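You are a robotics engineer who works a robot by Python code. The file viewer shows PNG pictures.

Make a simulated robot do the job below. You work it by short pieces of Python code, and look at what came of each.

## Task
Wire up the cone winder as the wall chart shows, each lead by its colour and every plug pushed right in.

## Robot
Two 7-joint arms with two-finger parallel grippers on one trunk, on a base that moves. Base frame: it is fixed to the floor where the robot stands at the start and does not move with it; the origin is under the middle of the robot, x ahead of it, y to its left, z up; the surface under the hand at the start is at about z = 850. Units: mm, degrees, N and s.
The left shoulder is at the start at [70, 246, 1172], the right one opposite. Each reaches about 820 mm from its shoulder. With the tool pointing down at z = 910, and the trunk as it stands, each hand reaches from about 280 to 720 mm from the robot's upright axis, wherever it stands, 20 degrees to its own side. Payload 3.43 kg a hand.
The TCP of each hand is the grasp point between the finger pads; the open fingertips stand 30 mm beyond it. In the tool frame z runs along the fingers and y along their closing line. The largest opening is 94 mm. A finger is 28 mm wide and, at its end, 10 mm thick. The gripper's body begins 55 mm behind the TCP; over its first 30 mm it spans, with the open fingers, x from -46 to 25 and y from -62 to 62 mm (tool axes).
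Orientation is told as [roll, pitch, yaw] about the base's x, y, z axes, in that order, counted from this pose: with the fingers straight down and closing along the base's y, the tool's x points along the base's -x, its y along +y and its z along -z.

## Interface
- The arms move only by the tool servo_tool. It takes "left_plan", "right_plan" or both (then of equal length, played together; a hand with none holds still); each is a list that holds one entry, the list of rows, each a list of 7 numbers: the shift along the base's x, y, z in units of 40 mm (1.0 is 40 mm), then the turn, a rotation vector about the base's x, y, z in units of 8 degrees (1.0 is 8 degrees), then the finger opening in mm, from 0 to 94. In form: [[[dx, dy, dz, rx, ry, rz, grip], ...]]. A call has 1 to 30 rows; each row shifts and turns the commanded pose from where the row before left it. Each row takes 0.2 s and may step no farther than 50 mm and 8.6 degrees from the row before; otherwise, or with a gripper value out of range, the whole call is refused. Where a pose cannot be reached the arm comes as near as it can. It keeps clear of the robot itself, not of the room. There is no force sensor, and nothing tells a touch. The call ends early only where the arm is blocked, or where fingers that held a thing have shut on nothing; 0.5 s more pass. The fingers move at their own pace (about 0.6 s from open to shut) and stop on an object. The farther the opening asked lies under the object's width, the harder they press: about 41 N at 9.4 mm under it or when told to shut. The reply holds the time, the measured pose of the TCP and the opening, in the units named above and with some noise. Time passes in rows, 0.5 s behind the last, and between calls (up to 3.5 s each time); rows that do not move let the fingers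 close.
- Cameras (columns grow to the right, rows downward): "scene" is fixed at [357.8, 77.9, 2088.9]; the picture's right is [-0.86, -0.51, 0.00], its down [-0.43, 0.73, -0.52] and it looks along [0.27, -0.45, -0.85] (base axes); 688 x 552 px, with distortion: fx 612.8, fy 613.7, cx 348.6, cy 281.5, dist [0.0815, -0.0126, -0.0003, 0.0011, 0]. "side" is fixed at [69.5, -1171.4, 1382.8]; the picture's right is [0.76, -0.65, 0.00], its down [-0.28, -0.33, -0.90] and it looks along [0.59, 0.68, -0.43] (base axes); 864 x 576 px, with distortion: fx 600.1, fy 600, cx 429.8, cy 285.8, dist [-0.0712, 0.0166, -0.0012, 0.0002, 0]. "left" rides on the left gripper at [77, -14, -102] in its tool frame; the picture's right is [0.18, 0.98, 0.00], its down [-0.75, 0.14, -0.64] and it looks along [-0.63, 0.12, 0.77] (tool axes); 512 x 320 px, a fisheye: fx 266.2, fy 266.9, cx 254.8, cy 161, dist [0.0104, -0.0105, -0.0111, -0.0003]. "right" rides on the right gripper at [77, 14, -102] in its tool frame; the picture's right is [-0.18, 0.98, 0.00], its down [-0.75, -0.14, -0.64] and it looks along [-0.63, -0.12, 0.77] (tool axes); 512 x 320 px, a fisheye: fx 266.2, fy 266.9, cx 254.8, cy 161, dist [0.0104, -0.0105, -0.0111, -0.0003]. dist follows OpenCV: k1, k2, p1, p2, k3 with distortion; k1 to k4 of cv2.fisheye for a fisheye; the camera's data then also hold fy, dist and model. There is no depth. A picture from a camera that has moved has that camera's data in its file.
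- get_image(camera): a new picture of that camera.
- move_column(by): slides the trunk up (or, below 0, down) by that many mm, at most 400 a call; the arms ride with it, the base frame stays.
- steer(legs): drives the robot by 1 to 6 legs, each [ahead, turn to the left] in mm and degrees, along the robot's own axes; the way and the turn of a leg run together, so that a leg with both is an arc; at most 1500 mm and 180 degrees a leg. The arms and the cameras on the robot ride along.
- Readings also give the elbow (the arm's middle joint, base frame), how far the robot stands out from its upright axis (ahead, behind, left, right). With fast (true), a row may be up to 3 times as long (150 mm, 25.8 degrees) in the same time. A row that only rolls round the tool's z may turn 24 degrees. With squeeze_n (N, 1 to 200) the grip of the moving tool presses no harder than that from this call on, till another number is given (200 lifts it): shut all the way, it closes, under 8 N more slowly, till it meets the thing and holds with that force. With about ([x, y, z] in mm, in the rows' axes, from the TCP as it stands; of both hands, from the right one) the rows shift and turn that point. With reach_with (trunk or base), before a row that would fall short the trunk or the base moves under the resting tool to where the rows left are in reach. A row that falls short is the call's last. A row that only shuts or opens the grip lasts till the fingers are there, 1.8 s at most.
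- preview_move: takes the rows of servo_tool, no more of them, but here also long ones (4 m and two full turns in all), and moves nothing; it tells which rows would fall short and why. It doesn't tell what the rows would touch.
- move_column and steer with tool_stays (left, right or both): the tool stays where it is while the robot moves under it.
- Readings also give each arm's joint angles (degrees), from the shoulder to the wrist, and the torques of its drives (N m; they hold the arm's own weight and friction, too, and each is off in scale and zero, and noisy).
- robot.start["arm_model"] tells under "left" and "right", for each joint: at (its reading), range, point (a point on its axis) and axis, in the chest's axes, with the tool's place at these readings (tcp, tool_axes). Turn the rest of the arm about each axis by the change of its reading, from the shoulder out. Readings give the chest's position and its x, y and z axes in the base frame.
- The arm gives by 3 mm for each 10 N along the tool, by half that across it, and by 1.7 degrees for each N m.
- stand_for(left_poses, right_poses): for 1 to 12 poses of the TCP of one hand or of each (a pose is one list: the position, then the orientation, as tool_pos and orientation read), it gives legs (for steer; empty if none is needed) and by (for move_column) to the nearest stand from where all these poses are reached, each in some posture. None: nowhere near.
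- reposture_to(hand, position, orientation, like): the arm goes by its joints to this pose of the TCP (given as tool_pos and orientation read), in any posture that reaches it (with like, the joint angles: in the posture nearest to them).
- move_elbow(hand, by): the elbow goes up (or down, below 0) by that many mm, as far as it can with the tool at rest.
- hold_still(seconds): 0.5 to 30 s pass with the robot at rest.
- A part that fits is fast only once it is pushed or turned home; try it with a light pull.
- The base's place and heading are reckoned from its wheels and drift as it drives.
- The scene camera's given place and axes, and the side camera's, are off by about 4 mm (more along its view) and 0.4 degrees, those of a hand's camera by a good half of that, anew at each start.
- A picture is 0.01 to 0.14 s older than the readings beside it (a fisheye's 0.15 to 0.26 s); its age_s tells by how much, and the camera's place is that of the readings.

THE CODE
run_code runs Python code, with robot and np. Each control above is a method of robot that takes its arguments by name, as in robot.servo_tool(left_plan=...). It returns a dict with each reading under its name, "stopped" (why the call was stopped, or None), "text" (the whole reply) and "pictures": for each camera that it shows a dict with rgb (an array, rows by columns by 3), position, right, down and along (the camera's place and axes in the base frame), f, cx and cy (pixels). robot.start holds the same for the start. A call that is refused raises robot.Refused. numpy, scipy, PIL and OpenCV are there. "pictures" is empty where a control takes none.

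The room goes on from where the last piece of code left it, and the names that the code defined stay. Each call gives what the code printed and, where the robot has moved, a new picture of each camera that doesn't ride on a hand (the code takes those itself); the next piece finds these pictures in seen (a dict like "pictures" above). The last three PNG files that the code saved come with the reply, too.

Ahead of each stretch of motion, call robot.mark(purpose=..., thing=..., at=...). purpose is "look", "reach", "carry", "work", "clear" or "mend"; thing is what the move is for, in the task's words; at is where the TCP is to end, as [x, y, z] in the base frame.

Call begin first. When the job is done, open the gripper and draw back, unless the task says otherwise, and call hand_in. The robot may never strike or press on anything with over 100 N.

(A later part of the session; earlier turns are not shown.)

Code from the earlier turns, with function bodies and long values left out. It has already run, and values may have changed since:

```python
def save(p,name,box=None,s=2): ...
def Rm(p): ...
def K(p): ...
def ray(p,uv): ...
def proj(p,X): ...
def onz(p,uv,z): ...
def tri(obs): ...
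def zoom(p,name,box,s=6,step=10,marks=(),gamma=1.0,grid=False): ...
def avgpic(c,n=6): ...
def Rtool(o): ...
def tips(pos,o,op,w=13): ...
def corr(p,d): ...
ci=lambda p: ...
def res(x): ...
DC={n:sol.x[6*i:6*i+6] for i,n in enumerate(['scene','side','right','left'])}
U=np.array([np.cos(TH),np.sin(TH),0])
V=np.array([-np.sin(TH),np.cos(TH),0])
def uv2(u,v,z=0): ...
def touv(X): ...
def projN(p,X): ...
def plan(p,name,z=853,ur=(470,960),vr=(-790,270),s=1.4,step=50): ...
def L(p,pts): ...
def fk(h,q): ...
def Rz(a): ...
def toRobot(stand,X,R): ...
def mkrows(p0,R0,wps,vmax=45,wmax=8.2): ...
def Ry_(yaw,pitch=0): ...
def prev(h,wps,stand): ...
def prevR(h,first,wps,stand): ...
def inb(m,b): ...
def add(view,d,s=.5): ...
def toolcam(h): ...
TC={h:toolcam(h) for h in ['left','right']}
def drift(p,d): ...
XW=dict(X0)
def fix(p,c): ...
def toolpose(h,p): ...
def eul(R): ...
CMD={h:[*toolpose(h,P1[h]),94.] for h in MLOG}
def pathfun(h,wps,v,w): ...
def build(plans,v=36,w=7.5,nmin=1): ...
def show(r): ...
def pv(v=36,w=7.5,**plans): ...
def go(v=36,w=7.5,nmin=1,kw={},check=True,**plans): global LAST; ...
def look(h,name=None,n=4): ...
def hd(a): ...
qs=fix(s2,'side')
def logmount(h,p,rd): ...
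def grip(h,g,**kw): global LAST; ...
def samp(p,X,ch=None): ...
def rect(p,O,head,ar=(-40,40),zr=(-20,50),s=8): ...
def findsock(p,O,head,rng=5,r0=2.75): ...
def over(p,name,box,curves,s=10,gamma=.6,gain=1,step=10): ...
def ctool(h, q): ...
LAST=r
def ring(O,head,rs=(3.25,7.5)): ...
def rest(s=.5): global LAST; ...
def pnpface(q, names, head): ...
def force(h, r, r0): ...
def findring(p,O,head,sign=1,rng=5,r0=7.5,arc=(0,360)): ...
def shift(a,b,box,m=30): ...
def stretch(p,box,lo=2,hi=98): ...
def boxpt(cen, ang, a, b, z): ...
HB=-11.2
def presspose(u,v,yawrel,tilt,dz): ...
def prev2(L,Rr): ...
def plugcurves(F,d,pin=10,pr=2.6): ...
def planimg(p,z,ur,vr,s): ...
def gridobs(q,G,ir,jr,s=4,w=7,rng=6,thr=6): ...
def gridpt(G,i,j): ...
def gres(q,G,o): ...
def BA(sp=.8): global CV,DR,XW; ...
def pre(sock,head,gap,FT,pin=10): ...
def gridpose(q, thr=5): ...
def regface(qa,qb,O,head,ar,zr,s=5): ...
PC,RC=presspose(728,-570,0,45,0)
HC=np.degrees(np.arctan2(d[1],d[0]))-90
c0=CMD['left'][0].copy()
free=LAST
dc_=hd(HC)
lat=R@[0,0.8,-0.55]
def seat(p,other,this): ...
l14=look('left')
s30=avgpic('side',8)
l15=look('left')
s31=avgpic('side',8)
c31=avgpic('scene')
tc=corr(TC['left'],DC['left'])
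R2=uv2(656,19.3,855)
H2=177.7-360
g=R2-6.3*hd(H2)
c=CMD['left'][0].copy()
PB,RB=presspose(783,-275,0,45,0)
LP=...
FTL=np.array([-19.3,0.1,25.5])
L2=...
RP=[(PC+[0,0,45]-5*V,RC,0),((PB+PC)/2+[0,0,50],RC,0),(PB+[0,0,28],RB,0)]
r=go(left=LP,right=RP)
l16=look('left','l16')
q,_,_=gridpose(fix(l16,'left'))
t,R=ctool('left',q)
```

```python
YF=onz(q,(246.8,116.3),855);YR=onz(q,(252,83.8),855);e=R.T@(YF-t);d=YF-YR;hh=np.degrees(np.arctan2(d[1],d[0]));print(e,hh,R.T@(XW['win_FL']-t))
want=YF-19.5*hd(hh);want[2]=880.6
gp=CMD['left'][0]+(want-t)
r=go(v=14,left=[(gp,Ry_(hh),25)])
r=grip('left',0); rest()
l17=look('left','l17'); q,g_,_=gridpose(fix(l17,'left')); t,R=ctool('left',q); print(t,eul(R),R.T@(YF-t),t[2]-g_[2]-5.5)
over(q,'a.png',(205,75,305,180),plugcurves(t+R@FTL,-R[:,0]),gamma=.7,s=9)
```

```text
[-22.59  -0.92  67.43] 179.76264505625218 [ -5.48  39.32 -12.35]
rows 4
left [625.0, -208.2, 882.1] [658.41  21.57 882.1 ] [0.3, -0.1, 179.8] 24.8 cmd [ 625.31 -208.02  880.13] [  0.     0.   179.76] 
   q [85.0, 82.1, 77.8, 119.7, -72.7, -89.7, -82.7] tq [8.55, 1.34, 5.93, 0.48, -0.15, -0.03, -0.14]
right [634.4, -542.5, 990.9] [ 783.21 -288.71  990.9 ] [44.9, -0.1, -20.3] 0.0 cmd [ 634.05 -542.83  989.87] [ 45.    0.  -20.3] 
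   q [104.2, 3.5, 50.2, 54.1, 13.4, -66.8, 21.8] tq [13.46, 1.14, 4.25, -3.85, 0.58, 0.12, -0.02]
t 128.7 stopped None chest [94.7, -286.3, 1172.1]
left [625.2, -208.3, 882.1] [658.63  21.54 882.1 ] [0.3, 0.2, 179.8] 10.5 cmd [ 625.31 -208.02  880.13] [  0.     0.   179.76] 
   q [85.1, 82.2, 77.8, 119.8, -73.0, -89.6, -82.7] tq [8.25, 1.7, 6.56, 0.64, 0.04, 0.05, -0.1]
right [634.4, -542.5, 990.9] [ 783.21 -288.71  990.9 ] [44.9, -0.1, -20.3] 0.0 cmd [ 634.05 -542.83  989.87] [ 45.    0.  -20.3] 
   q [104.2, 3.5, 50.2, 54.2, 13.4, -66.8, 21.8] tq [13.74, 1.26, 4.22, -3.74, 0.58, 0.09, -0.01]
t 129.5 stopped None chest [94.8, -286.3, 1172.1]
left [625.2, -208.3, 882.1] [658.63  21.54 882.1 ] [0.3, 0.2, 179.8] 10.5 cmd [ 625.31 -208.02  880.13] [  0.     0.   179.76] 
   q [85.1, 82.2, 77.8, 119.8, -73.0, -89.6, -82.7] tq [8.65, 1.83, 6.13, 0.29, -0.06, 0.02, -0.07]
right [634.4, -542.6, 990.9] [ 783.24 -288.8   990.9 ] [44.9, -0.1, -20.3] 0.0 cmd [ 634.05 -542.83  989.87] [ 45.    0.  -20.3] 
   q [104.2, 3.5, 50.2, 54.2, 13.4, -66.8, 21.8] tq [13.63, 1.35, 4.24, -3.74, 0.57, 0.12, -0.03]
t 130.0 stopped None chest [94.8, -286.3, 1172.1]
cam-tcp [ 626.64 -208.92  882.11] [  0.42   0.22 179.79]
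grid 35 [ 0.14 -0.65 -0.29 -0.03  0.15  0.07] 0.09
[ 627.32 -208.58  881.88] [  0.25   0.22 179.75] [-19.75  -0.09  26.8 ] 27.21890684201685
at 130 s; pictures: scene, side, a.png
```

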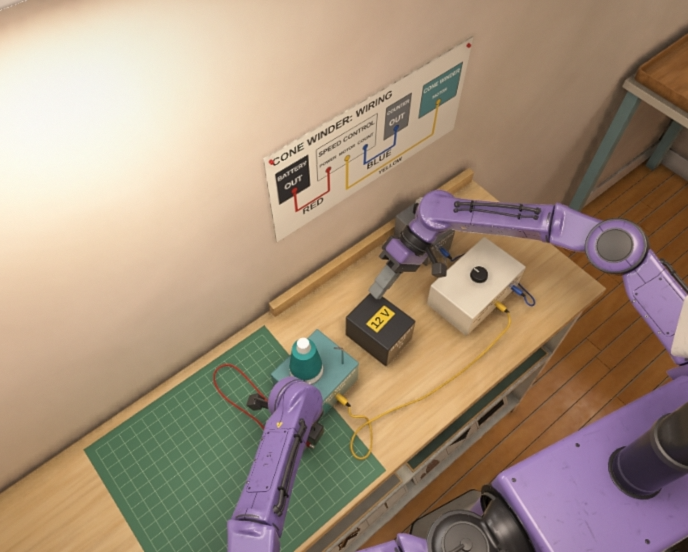

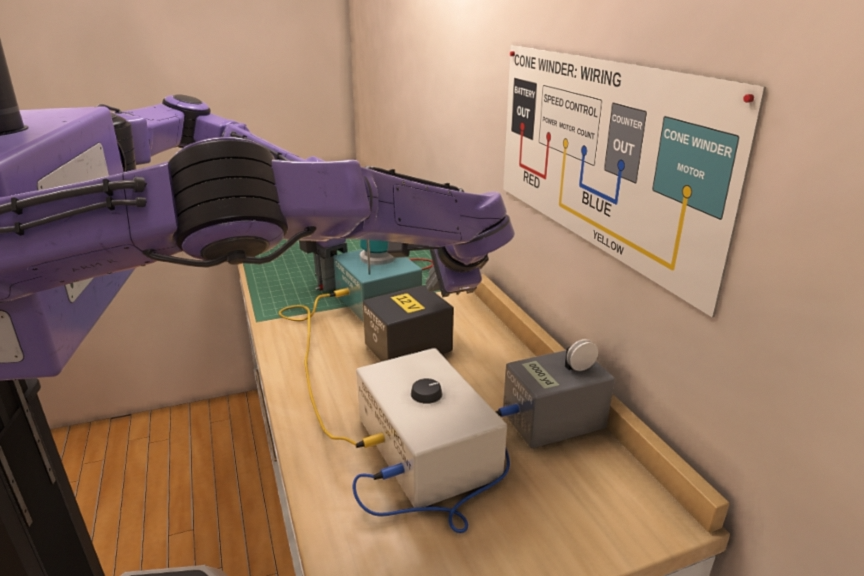

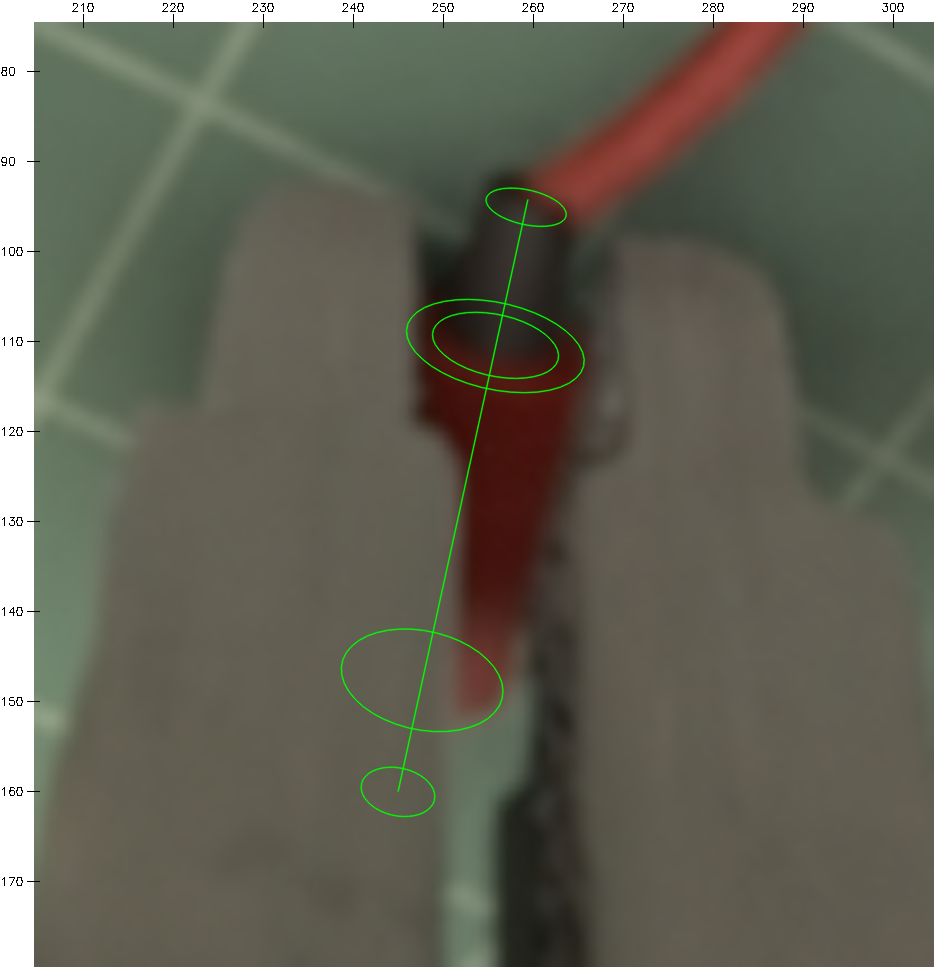

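```python
FTL=np.array([-18.8,0.1,27.1]); freeR=LAST
d=XW['bat_FL']-XW['bat_FR'];d2=XW['bat_BL']+XW['bat_BR']-XW['bat_FL']-XW['bat_FR'];print(np.degrees(np.arctan2(d[1],d[0]))-90,np.degrees(np.arctan2(d2[1],d2[0])));HB=-10.9
tg=pre(XW['BAT'],HB,10,FTL); side_=tg+36*hd(HB+90); c=CMD['left'][0].copy()
robot.mark(purpose='carry',thing='red plug to the OUT socket of the battery; right hand steadies the battery',at=list(tg))
r=go(v=32,left=[(c+[0,0,30]-4*U+2*V,Ry_(-178),0),(uv2(622,5,970),Ry_(-155),0),(uv2(603,-100,985),Ry_(-95),0),(uv2(618,-200,940),Ry_(-30),0),(side_,Ry_(HB),0)],right=[(PB+[0,0,10],RB,0),(PB-[0,0,3.5],RB,0)]); rest()
print('right F',force('right',LAST,freeR))
l18=look('left','l18'); save(l18,'l.png'); s32=avgpic('side',12)
q=fix(l18,'left');t,R=ctool('left',q)
cur=plugcurves(t+R@FTL,-R[:,0])+ring(XW['BAT'],HB)
over(q,'a.png',(120,75,295,200),cur,gamma=.6,s=6)
over(fix(s32,'side'),'b.png',(325,305,400,365),cur[:1]+cur[3:5]+cur[-1:],gamma=.7,s=14)
```

```text
-10.973082562868754 -10.777029488410953
rows 24
left [518.4, -440.7, 917.3] [ 639.1  -233.48  917.3 ] [-0.3, 0.1, -11.0] 10.5 cmd [ 518.5  -441.44  916.  ] [  0.    0.  -10.9] 
   q [94.7, 37.1, 74.4, 110.5, -63.7, -91.3, 121.3] tq [14.24, 0.9, 7.22, -0.66, -0.06, 0.15, -0.16]
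right [634.3, -542.4, 965.3] [ 783.08 -288.65  965.3 ] [45.5, -0.3, -20.4] 0.0 cmd [ 634.05 -542.83  958.37] [ 45.    0.  -20.3] 
   q [100.8, 3.0, 50.3, 52.2, 12.8, -65.5, 19.3] tq [8.27, -0.24, 0.74, -1.44, -0.63, -0.69, -0.03]
t 135.9 stopped None chest [94.5, -284.2, 1170.8]
left [519.0, -441.0, 917.1] [ 639.76 -233.55  917.1 ] [-0.3, 0.1, -11.0] 10.5 cmd [ 518.5  -441.44  916.  ] [  0.    0.  -10.9] 
   q [94.6, 37.1, 74.4, 110.4, -63.7, -91.3, 121.2] tq [14.17, 0.47, 7.7, -0.36, 0.07, 0.07, -0.13]
right [634.3, -542.4, 965.3] [ 783.08 -288.65  965.3 ] [45.5, -0.3, -20.4] 0.0 cmd [ 634.05 -542.83  958.37] [ 45.    0.  -20.3] 
   q [100.8, 3.0, 50.3, 52.3, 12.8, -65.5, 19.3] tq [8.16, -0.44, 0.72, -1.45, -0.63, -0.71, -0.02]
t 136.4 stopped None chest [94.5, -284.2, 1170.8]
right F [-1.92 -0.08 -9.48]
cam-tcp [ 519.25 -441.58  917.06] [ -0.2    0.07 -11.02]
at 136 s; pictures: scene, side, l.png, a.png, b.png
```

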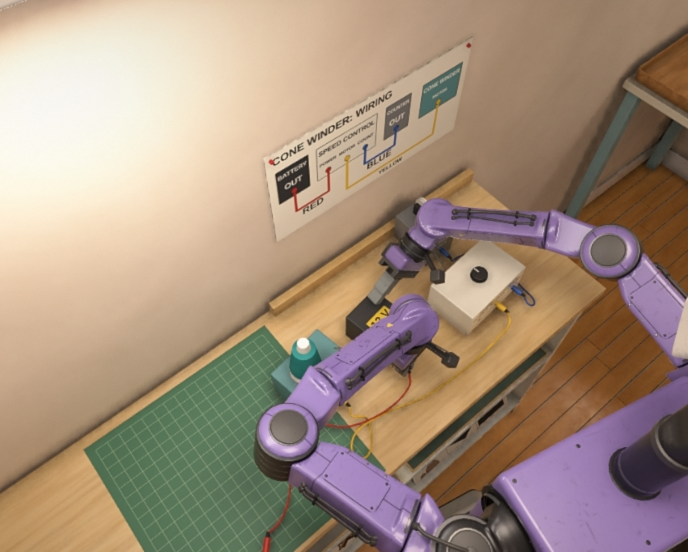

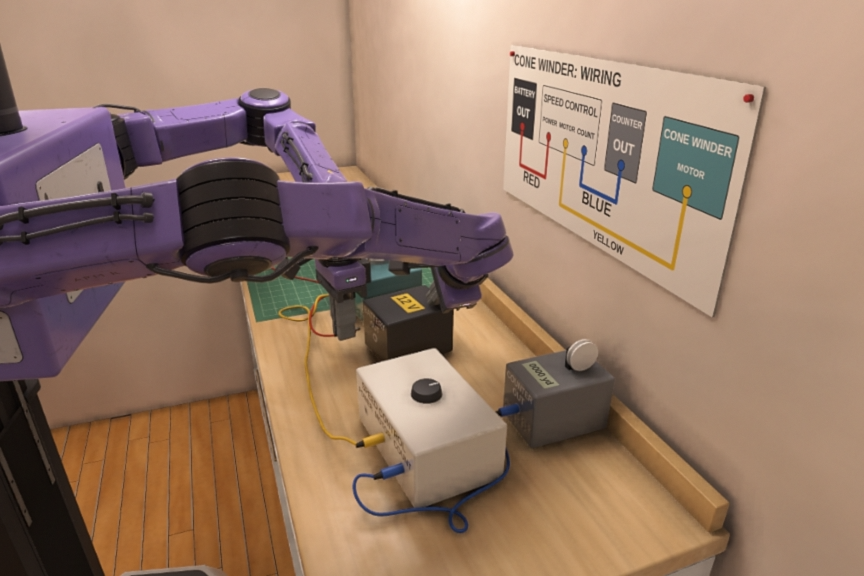

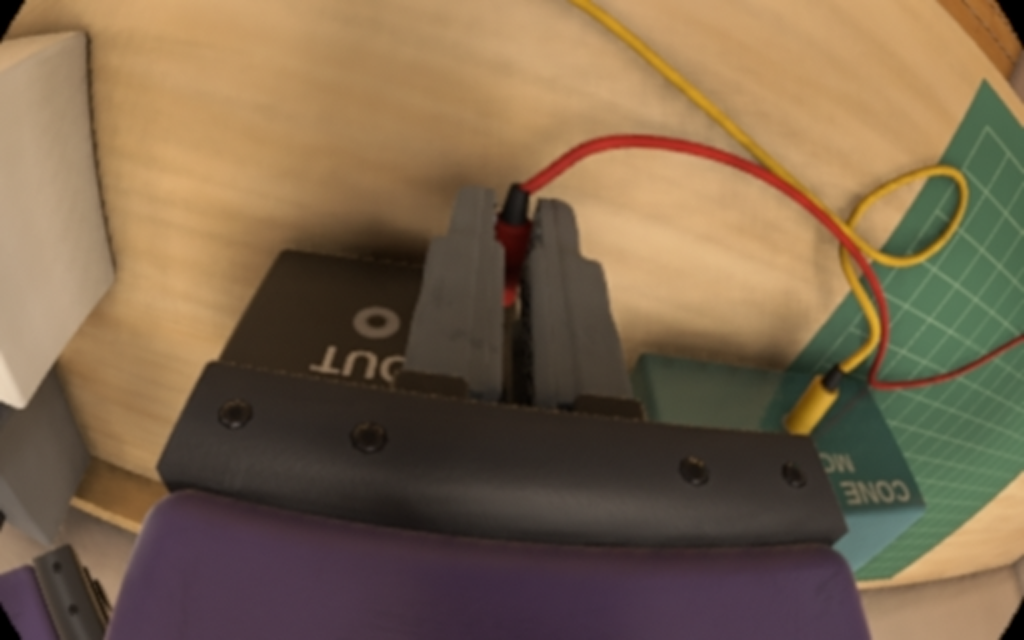

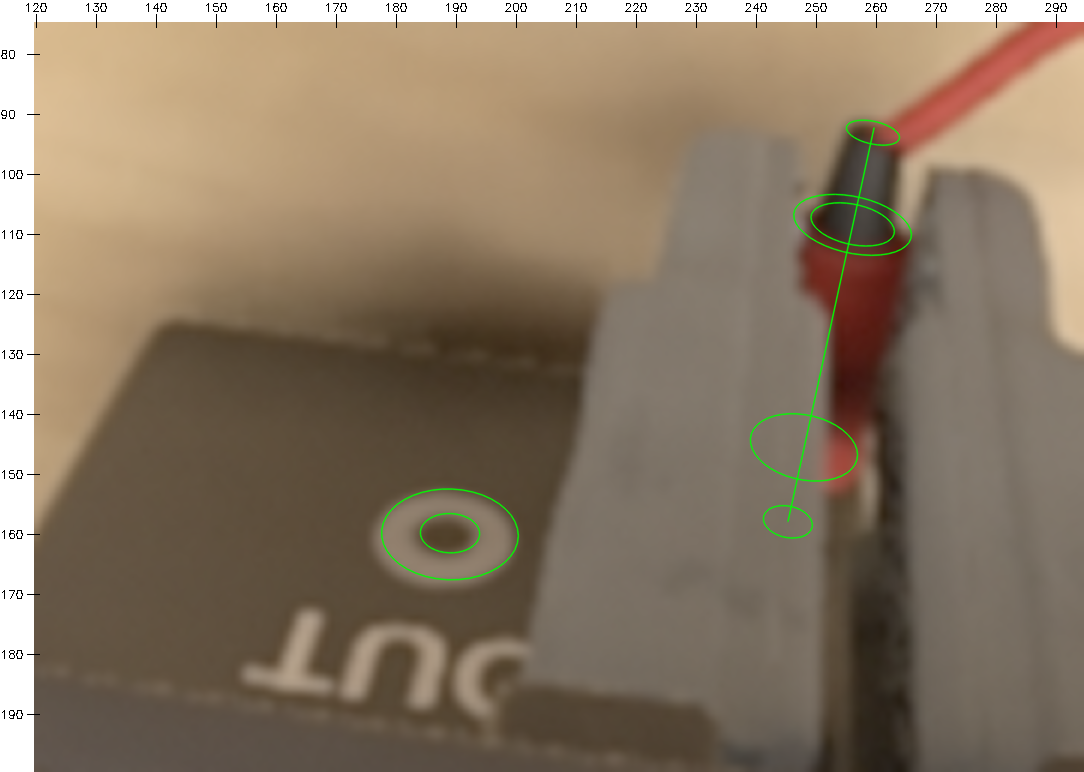

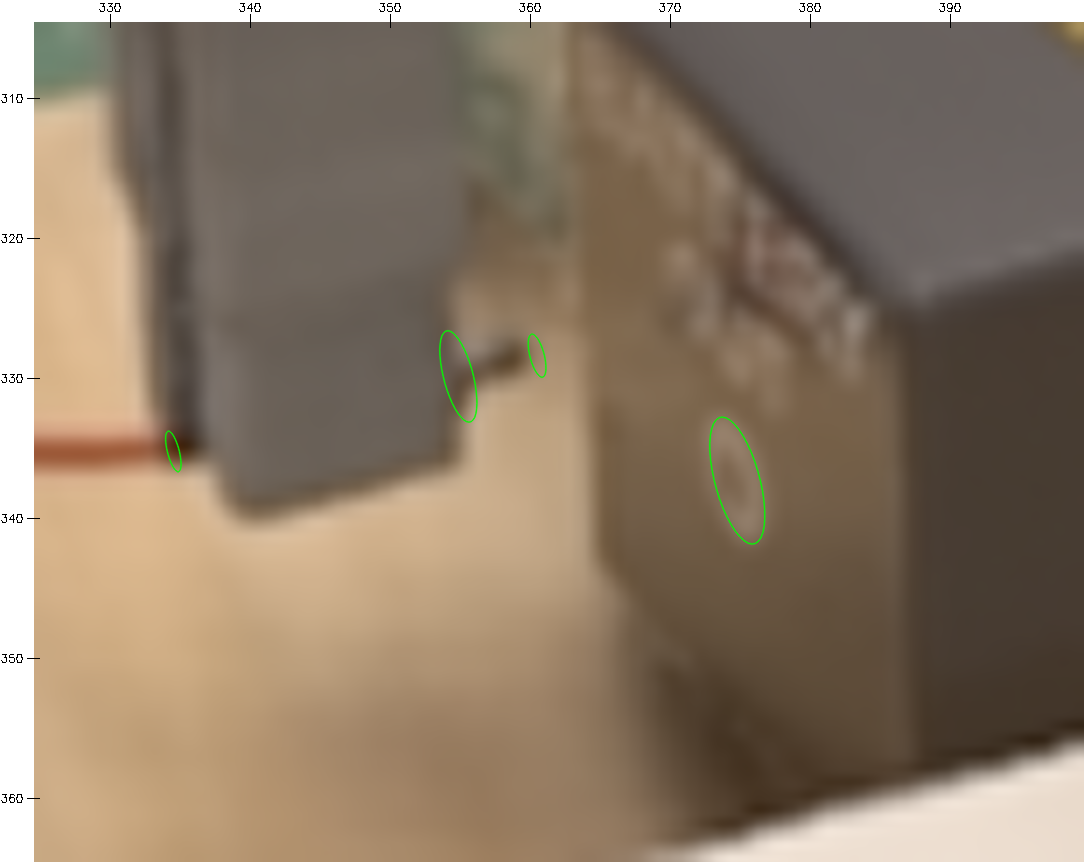

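```python
import inspect
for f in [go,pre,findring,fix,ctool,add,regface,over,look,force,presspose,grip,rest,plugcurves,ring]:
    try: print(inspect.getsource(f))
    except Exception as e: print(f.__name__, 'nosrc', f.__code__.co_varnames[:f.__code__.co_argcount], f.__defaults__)
print(CMD)
q=fix(l18,'left')
print(findring(q,XW['BAT'],HB), proj(q,XW['BAT']))
t,R=ctool('left',q)
print(t,eul(R),R.T@(XW['BAT']-t)-FTL)
```

```text
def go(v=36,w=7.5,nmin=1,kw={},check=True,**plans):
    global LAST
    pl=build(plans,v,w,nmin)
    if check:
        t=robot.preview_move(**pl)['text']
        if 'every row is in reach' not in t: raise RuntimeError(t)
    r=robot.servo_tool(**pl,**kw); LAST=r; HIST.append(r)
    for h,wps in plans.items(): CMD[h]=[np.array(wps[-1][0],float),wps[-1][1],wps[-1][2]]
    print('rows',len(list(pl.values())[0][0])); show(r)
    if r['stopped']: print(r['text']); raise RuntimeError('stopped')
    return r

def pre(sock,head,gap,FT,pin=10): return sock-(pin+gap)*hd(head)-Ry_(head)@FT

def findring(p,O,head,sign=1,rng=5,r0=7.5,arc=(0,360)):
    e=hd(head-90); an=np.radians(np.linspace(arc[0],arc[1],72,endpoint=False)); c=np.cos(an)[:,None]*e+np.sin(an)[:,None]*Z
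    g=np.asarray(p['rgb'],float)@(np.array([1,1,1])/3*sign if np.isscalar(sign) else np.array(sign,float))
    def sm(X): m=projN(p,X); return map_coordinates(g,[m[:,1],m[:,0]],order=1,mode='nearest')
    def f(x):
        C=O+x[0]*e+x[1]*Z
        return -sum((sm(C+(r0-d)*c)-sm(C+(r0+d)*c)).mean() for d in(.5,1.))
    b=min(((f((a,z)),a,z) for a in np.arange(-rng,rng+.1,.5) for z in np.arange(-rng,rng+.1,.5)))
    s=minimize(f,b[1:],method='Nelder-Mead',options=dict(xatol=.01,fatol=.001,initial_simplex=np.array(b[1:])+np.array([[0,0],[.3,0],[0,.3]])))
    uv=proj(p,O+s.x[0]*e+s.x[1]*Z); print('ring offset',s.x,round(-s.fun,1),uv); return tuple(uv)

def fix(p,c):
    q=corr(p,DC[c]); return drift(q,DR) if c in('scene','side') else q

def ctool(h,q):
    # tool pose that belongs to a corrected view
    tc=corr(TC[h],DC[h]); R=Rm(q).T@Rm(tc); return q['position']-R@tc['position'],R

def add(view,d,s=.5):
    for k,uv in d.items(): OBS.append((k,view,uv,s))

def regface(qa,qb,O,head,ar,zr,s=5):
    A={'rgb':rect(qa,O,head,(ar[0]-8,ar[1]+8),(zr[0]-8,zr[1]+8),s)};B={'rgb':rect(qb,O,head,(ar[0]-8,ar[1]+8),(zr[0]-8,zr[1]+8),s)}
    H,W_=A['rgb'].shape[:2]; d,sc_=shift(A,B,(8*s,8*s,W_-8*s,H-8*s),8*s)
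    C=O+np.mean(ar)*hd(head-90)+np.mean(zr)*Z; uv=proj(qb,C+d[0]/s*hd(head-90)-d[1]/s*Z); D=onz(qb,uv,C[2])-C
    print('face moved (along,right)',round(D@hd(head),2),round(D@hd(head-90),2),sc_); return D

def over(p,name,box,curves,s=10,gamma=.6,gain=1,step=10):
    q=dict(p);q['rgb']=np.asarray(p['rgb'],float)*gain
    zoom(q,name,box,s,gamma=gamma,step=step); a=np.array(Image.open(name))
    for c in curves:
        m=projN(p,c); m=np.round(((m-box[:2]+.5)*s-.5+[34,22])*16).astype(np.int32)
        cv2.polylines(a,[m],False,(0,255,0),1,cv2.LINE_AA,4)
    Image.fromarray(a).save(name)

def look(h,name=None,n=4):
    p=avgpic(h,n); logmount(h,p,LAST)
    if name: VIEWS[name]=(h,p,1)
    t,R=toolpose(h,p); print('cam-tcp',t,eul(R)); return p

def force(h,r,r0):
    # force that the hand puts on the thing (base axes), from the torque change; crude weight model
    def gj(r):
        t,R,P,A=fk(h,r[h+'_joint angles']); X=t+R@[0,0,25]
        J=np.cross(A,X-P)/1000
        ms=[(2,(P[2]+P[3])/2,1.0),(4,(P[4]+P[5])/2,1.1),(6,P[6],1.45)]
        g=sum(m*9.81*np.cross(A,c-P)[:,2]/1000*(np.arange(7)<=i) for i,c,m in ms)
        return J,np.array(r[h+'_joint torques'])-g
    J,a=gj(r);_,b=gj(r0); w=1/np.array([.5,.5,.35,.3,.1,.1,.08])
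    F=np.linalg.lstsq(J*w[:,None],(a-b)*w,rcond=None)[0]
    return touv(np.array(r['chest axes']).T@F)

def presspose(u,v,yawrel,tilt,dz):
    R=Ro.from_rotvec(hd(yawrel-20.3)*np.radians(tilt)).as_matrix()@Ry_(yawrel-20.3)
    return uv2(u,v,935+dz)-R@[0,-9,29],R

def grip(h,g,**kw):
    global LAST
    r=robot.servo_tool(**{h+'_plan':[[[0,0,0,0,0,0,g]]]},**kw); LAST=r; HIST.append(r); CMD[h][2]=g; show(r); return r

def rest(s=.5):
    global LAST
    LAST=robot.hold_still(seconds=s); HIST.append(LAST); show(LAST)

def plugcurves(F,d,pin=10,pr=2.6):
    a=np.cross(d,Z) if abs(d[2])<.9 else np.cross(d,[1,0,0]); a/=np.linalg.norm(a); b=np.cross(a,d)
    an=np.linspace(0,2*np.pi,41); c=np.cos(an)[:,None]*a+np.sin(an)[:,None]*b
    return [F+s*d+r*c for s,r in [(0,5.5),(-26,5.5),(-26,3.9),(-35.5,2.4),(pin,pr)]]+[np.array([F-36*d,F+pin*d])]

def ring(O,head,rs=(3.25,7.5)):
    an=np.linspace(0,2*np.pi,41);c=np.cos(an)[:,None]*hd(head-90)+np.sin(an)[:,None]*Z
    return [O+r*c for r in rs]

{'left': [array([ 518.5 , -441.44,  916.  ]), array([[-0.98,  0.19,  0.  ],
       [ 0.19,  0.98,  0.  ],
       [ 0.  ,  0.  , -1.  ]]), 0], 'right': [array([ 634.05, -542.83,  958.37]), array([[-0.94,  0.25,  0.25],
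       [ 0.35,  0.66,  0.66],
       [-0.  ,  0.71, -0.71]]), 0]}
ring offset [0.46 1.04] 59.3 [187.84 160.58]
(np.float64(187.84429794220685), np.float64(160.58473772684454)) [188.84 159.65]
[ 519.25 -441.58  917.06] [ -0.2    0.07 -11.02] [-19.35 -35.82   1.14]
at 136 s; pictures: none, as the robot has not moved
```

```python
uvr=findring(q,XW['BAT'],HB)
add('l18',{'BAT':uvr},.5)
old=XW['BAT'].copy()
BA()
print(touv(old),touv(XW['BAT']))
q18=CV['l18']
t,R=ctool('left',q18)
print(t,eul(R),R.T@(XW['BAT']-t)-FTL)
qg,g,o=gridpose(q)
tg,Rg=ctool('left',qg); print('grid',tg,eul(Rg))
F=t+R@FTL
over(q18,'a.png',(150,110,310,230),ring(XW['BAT'],HB)+plugcurves(F,R@[-1,0,0]),s=7)
save(l18,'b.png')
zoom(l18,'c.png',(150,110,310,230),7)
```

```text
ring offset [0.46 1.04] 59.3 [187.84 160.58]
rms 0.42 drift [ 3.01 -1.3   0.51] {'scene': array([ 0.87, -1.29, -0.44, -0.19, -0.57, -0.08]), 'side': array([ 0.71, -2.1 ,  0.06,  0.21, -0.04,  0.01]), 'right': array([ 1.82,  0.66,  0.29, -0.05, -0.04,  0.04]), 'left': array([ 0.71, -0.36, -0.17,  0.27, -0.06,  0.14])}
[ 683.59 -263.21  888.9 ] [ 683.69 -263.36  888.98]
[ 518.98 -441.21  916.73] [ -0.19   0.09 -11.01] [-19.75 -36.31   0.71]
grid 5 [-1.06 -1.41 -0.9   0.11 -0.07 -0.03] 0.08
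grid [ 517.78 -442.48  917.05] [ -0.1   -0.03 -10.99]
at 136 s; pictures: a.png, b.png, c.png
```

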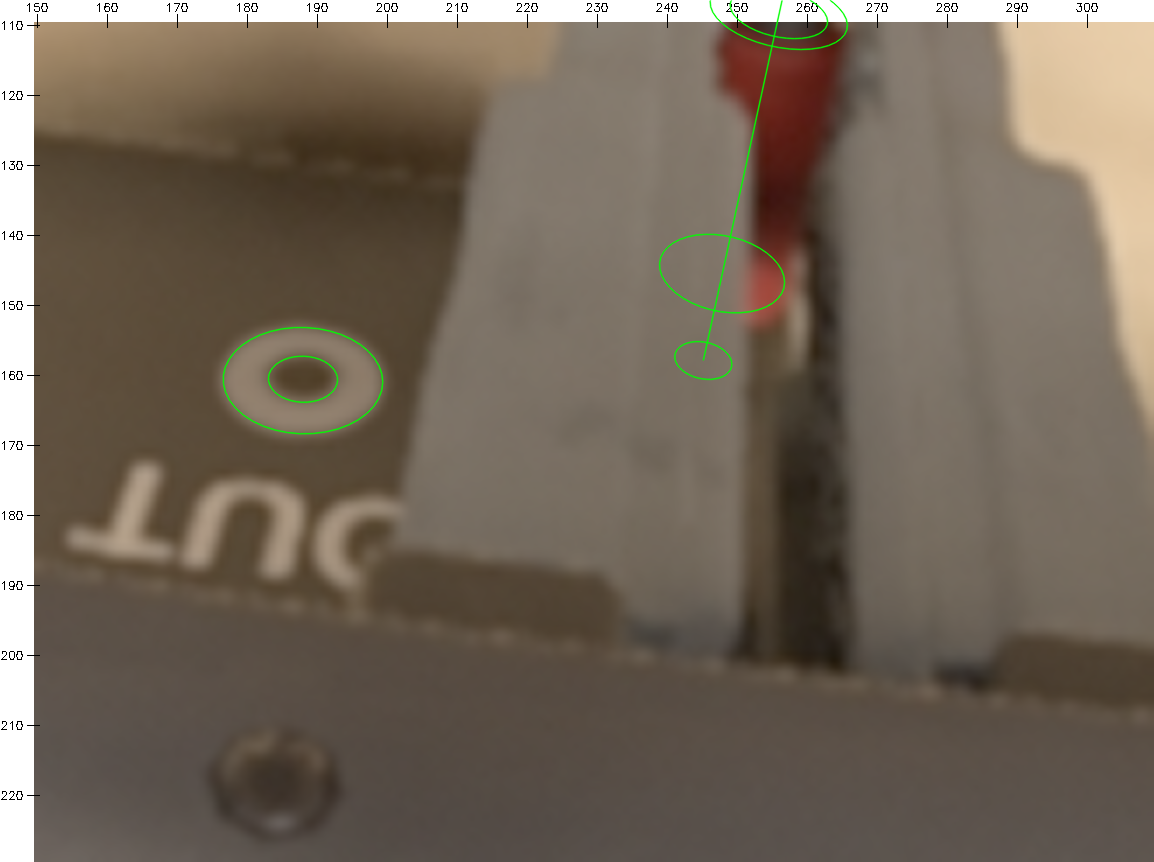

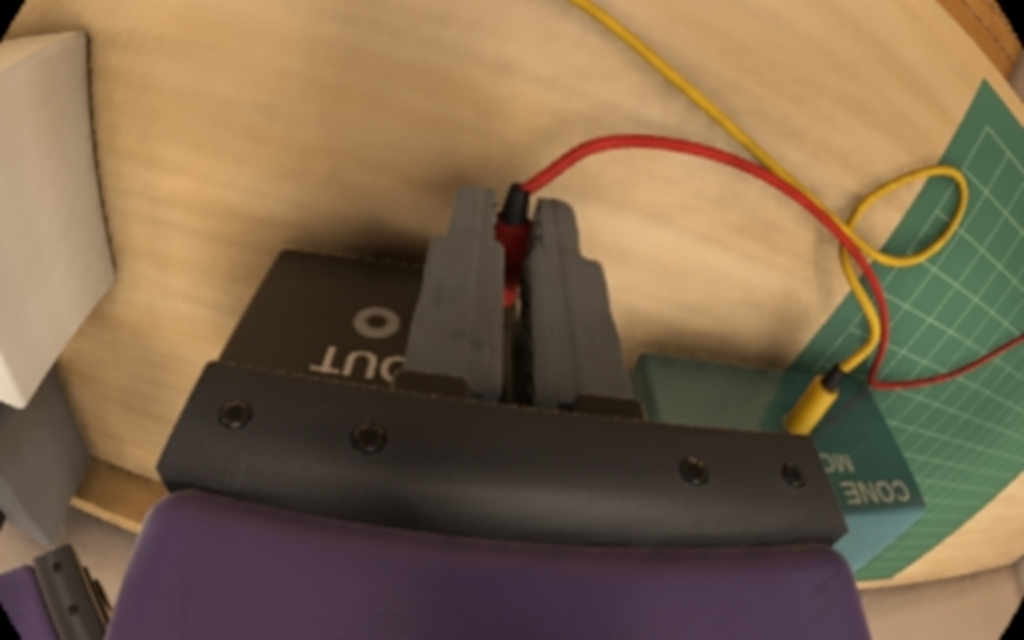

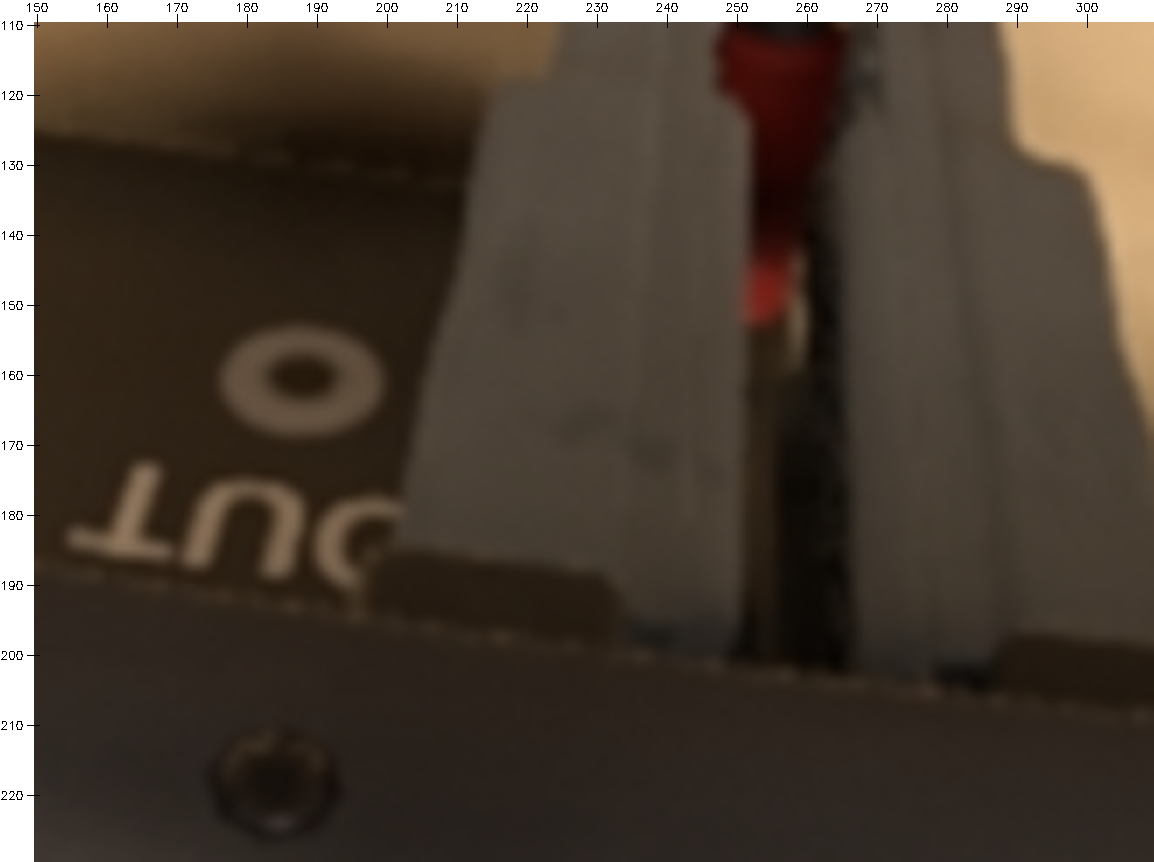

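```python
FTL=np.array([-19.2,0.1,26.7])
off=R.T@(XW['BAT']-t)-FTL; print(off)
P0=CMD['left'][0].copy(); RL=CMD['left'][1]
Pal=P0+RL@np.array([-4.3,off[1],off[2]])
robot.mark(purpose='carry',thing='red plug to the battery OUT socket',at=[float(x) for x in Pal])
go(v=14,left=[(Pal,RL,0)])
l19=look('left','l19'); freeL=LAST
q19=fix(l19,'left'); t,R=ctool('left',q19)
print(t,eul(R),R.T@(XW['BAT']-t)-FTL)
qg19,g,o=gridpose(q19); tg19,Rg19=ctool('left',qg19); print('grid',tg19,eul(Rg19), RL.T@(tg19-tg))
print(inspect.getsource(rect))
D=regface(q18,q19,XW['BAT'],HB,(25,50),(-42,-20))
s33=avgpic('side',4)
save(l19,'a.png')
qs=fix(s33,'side'); c=proj(qs,XW['BAT']); print(c)
F=t+R@FTL
over(qs,'b.png',(int(c[0])-45,int(c[1])-35,int(c[0])+35,int(c[1])+30),ring(XW['BAT'],HB)+plugcurves(F,R@[-1,0,0]),s=12)
```

```text
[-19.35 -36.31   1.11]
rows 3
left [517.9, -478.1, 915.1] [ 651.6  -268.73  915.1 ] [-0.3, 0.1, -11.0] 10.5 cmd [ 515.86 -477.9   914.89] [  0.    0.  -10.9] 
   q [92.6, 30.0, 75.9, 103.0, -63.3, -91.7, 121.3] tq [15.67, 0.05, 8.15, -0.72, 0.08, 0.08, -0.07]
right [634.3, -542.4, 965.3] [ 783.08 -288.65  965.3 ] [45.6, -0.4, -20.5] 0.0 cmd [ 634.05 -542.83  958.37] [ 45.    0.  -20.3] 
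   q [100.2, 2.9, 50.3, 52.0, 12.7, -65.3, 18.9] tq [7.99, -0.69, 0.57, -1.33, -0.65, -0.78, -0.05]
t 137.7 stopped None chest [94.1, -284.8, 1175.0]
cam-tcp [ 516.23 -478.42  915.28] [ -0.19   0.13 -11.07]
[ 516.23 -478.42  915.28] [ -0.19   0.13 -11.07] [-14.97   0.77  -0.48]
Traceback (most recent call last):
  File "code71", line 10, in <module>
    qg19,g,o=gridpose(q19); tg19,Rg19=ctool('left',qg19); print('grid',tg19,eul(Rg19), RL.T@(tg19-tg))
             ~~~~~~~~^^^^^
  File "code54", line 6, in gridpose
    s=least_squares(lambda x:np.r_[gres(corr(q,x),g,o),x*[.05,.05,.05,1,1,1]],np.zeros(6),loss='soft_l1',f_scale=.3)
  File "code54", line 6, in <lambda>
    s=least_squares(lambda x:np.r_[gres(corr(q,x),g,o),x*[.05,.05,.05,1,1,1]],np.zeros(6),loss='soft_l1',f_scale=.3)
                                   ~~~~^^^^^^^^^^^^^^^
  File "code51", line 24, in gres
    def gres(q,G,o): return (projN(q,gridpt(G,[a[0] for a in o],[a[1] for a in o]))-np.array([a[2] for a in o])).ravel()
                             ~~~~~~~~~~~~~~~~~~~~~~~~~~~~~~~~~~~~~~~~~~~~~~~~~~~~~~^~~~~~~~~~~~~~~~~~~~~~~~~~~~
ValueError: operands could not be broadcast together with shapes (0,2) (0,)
at 138 s; pictures: scene, side
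```

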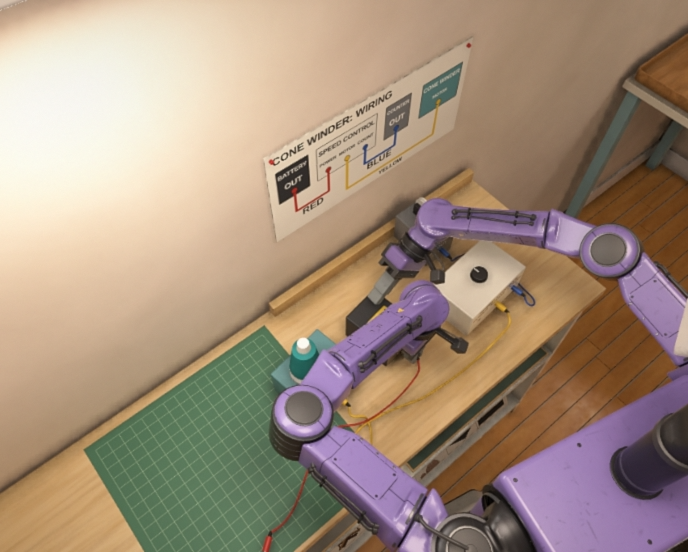

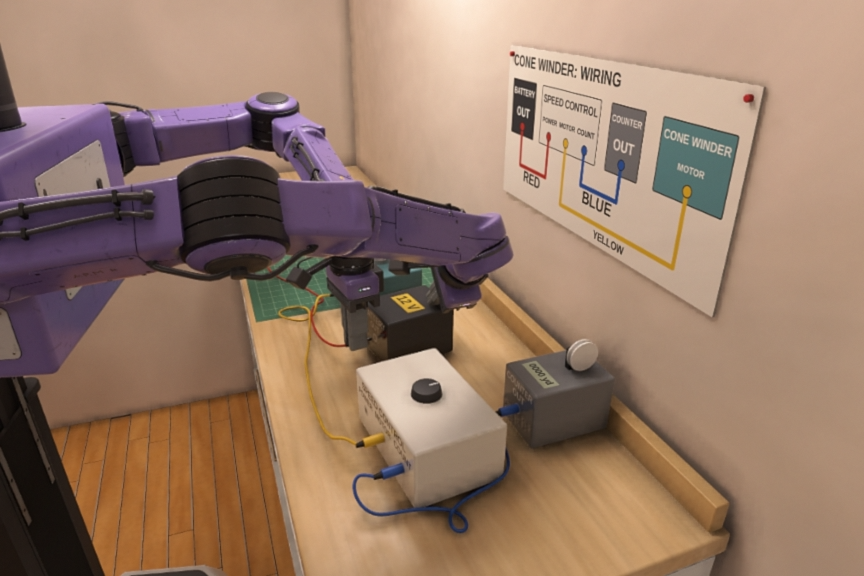

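```python
D=regface(q18,q19,XW['BAT'],HB,(28,50),(-44,-22))
s33=avgpic('side',4)
save(l19,'a.png')
qs=fix(s33,'side'); c=proj(qs,XW['BAT']); print(c)
F=t+R@FTL
over(qs,'b.png',(int(c[0])-45,int(c[1])-35,int(c[0])+35,int(c[1])+30),ring(XW['BAT'],HB)+plugcurves(F,R@[-1,0,0]),s=12)
zoom(qs,'c.png',(int(c[0])-45,int(c[1])-35,int(c[0])+35,int(c[1])+30),12,gamma=.6)
print(off, R.T@(XW['BAT']+D-t)-FTL)
```

```text
face moved (along,right) -0.97 1.75 0.967
[374.79 337.26]
[-19.35 -36.31   1.11] [-14.    -0.98  -0.47]
at 138 s; pictures: a.png, b.png, c.png
```

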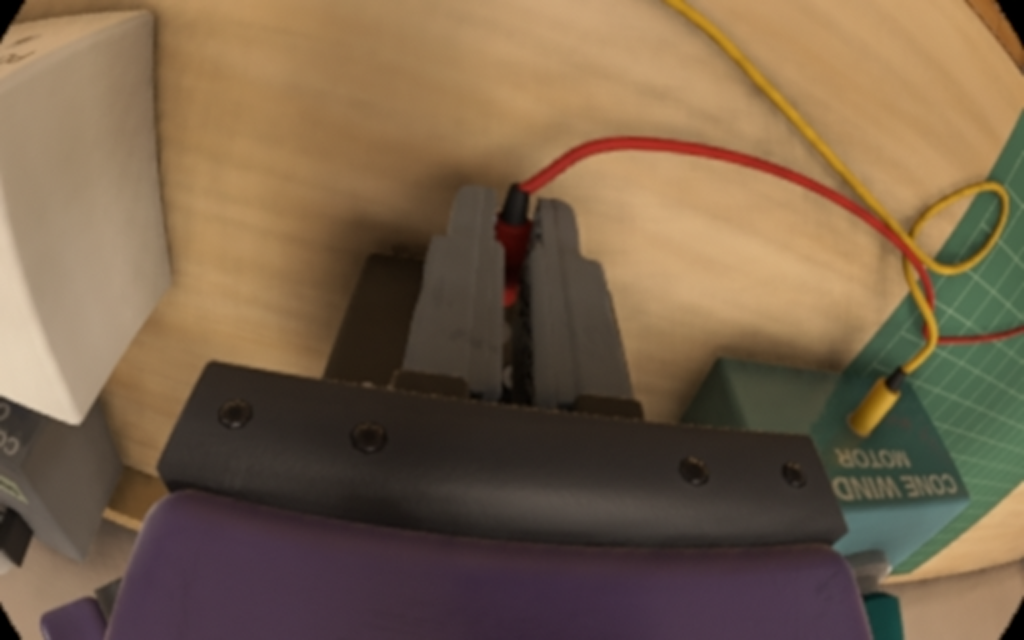

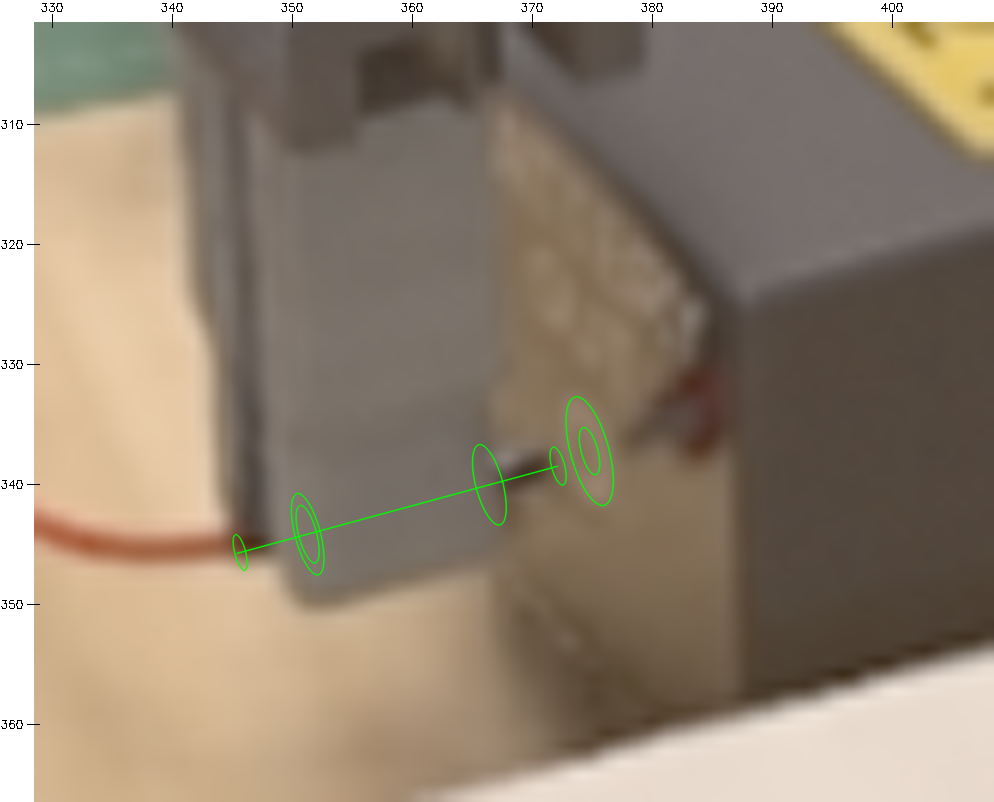

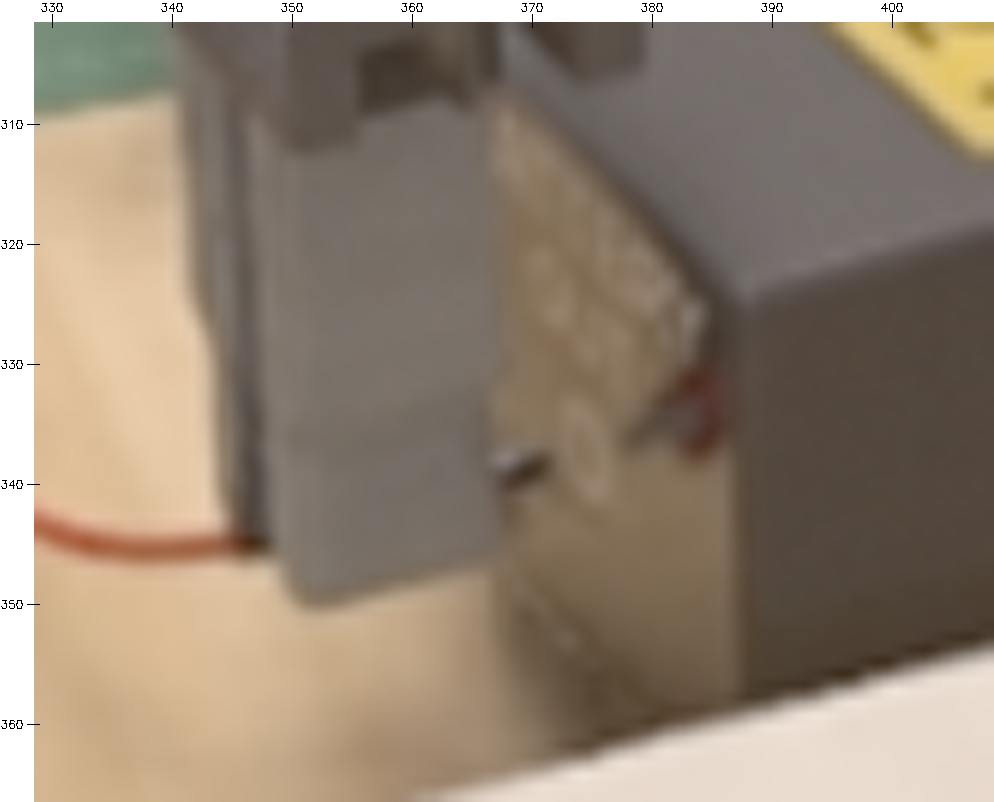

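```python
plan(q18,'a.png',849.5,(560,800),(-480,-60),2.5,20)
plan(q19,'b.png',849.5,(560,800),(-480,-60),2.5,20)
```

```text
at 138 s; pictures: a.png, b.png
```

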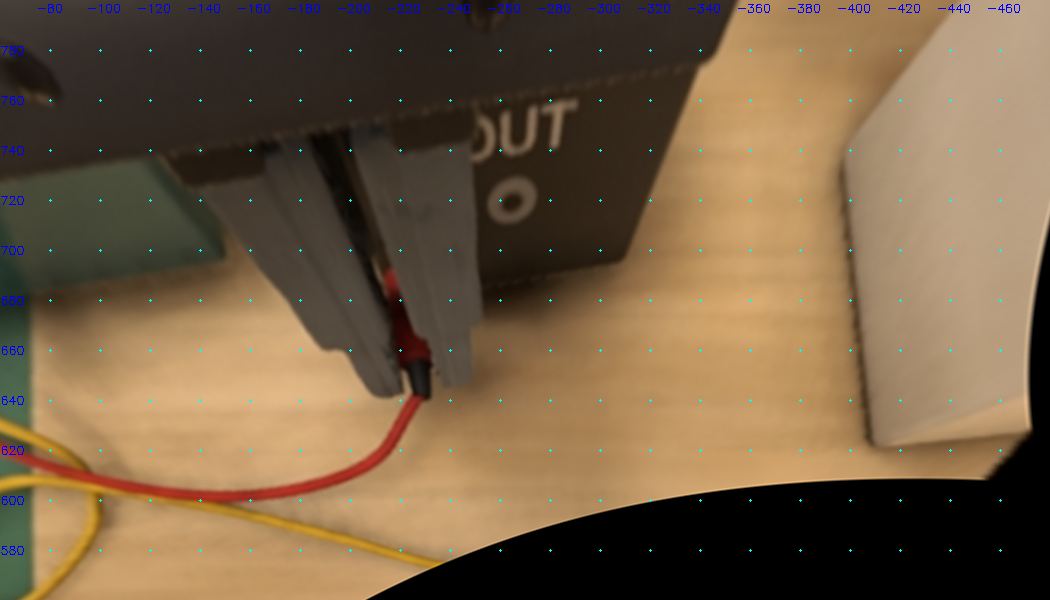

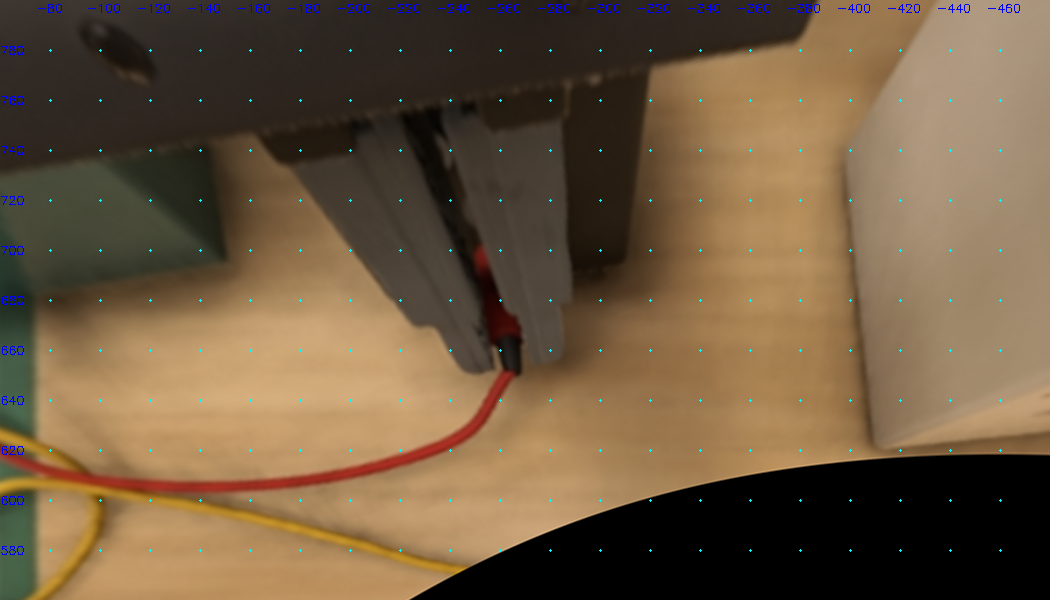

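```python
P1=Pal+hd(HB)*2.5+hd(HB-90)*0.6
Ph=P1+hd(HB)*(14.3-2.5)   # nominal home
P2=Ph+hd(HB)*6
robot.mark(purpose='work',thing='push the red plug into the battery OUT socket',at=[float(x) for x in Ph])
go(v=3,left=[(P1,RL,0),(P2,RL,0)])
print('force',force('left',LAST,freeL), 'right',force('right',LAST,freeR))
l20=look('left','l20'); q20=fix(l20,'left'); t,R=ctool('left',q20)
D2=regface(q19,q20,XW['BAT'],HB,(32,50),(-44,-22))
print(R.T@(XW['BAT']+D+D2-t)-FTL)
s34=avgpic('side',4); qs=fix(s34,'side'); c=proj(qs,XW['BAT'])
F=t+R@FTL
print('battery shift px',shift(s33,s34,(385,325,450,355),6))
save(l20,'a.png')
over(qs,'b.png',(int(c[0])-45,int(c[1])-35,int(c[0])+35,int(c[1])+30),ring(XW['BAT'],HB)+plugcurves(F,R@[-1,0,0]),s=12)
zoom(qs,'c.png',(int(c[0])-45,int(c[1])-35,int(c[0])+35,int(c[1])+30),12,gamma=.6)
```

```text
rows 7
left [530.1, -481.2, 915.7] [ 664.12 -267.4   915.7 ] [-0.1, 0.8, -11.0] 10.5 cmd [ 535.68 -482.33  914.89] [  0.    0.  -10.9] 
   q [92.3, 29.8, 76.7, 99.7, -61.4, -92.7, 118.4] tq [17.94, 3.24, 8.56, -4.13, -2.56, -0.35, -0.22]
right [634.2, -542.3, 965.4] [ 782.95 -288.59  965.4 ] [45.5, -0.4, -20.6] 0.0 cmd [ 634.05 -542.83  958.37] [ 45.    0.  -20.3] 
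   q [100.6, 2.9, 50.2, 52.1, 12.7, -65.3, 19.2] tq [8.26, -1.63, 1.27, -0.96, -0.42, -1.29, -0.05]
t 139.4 stopped None chest [92.9, -285.1, 1173.7]
force [12.11 -1.64 -3.29] right [-5.33 -0.29 -7.62]
cam-tcp [ 530.43 -482.19  915.4 ] [ -0.09   0.89 -11.01]
face moved (along,right) 1.84 0.71 0.97
[-1.53 -0.77 -0.59]
battery shift px (array([ 0.03, -0.05]), 0.998)
at 139 s; pictures: scene, side, a.png, b.png, c.png
```

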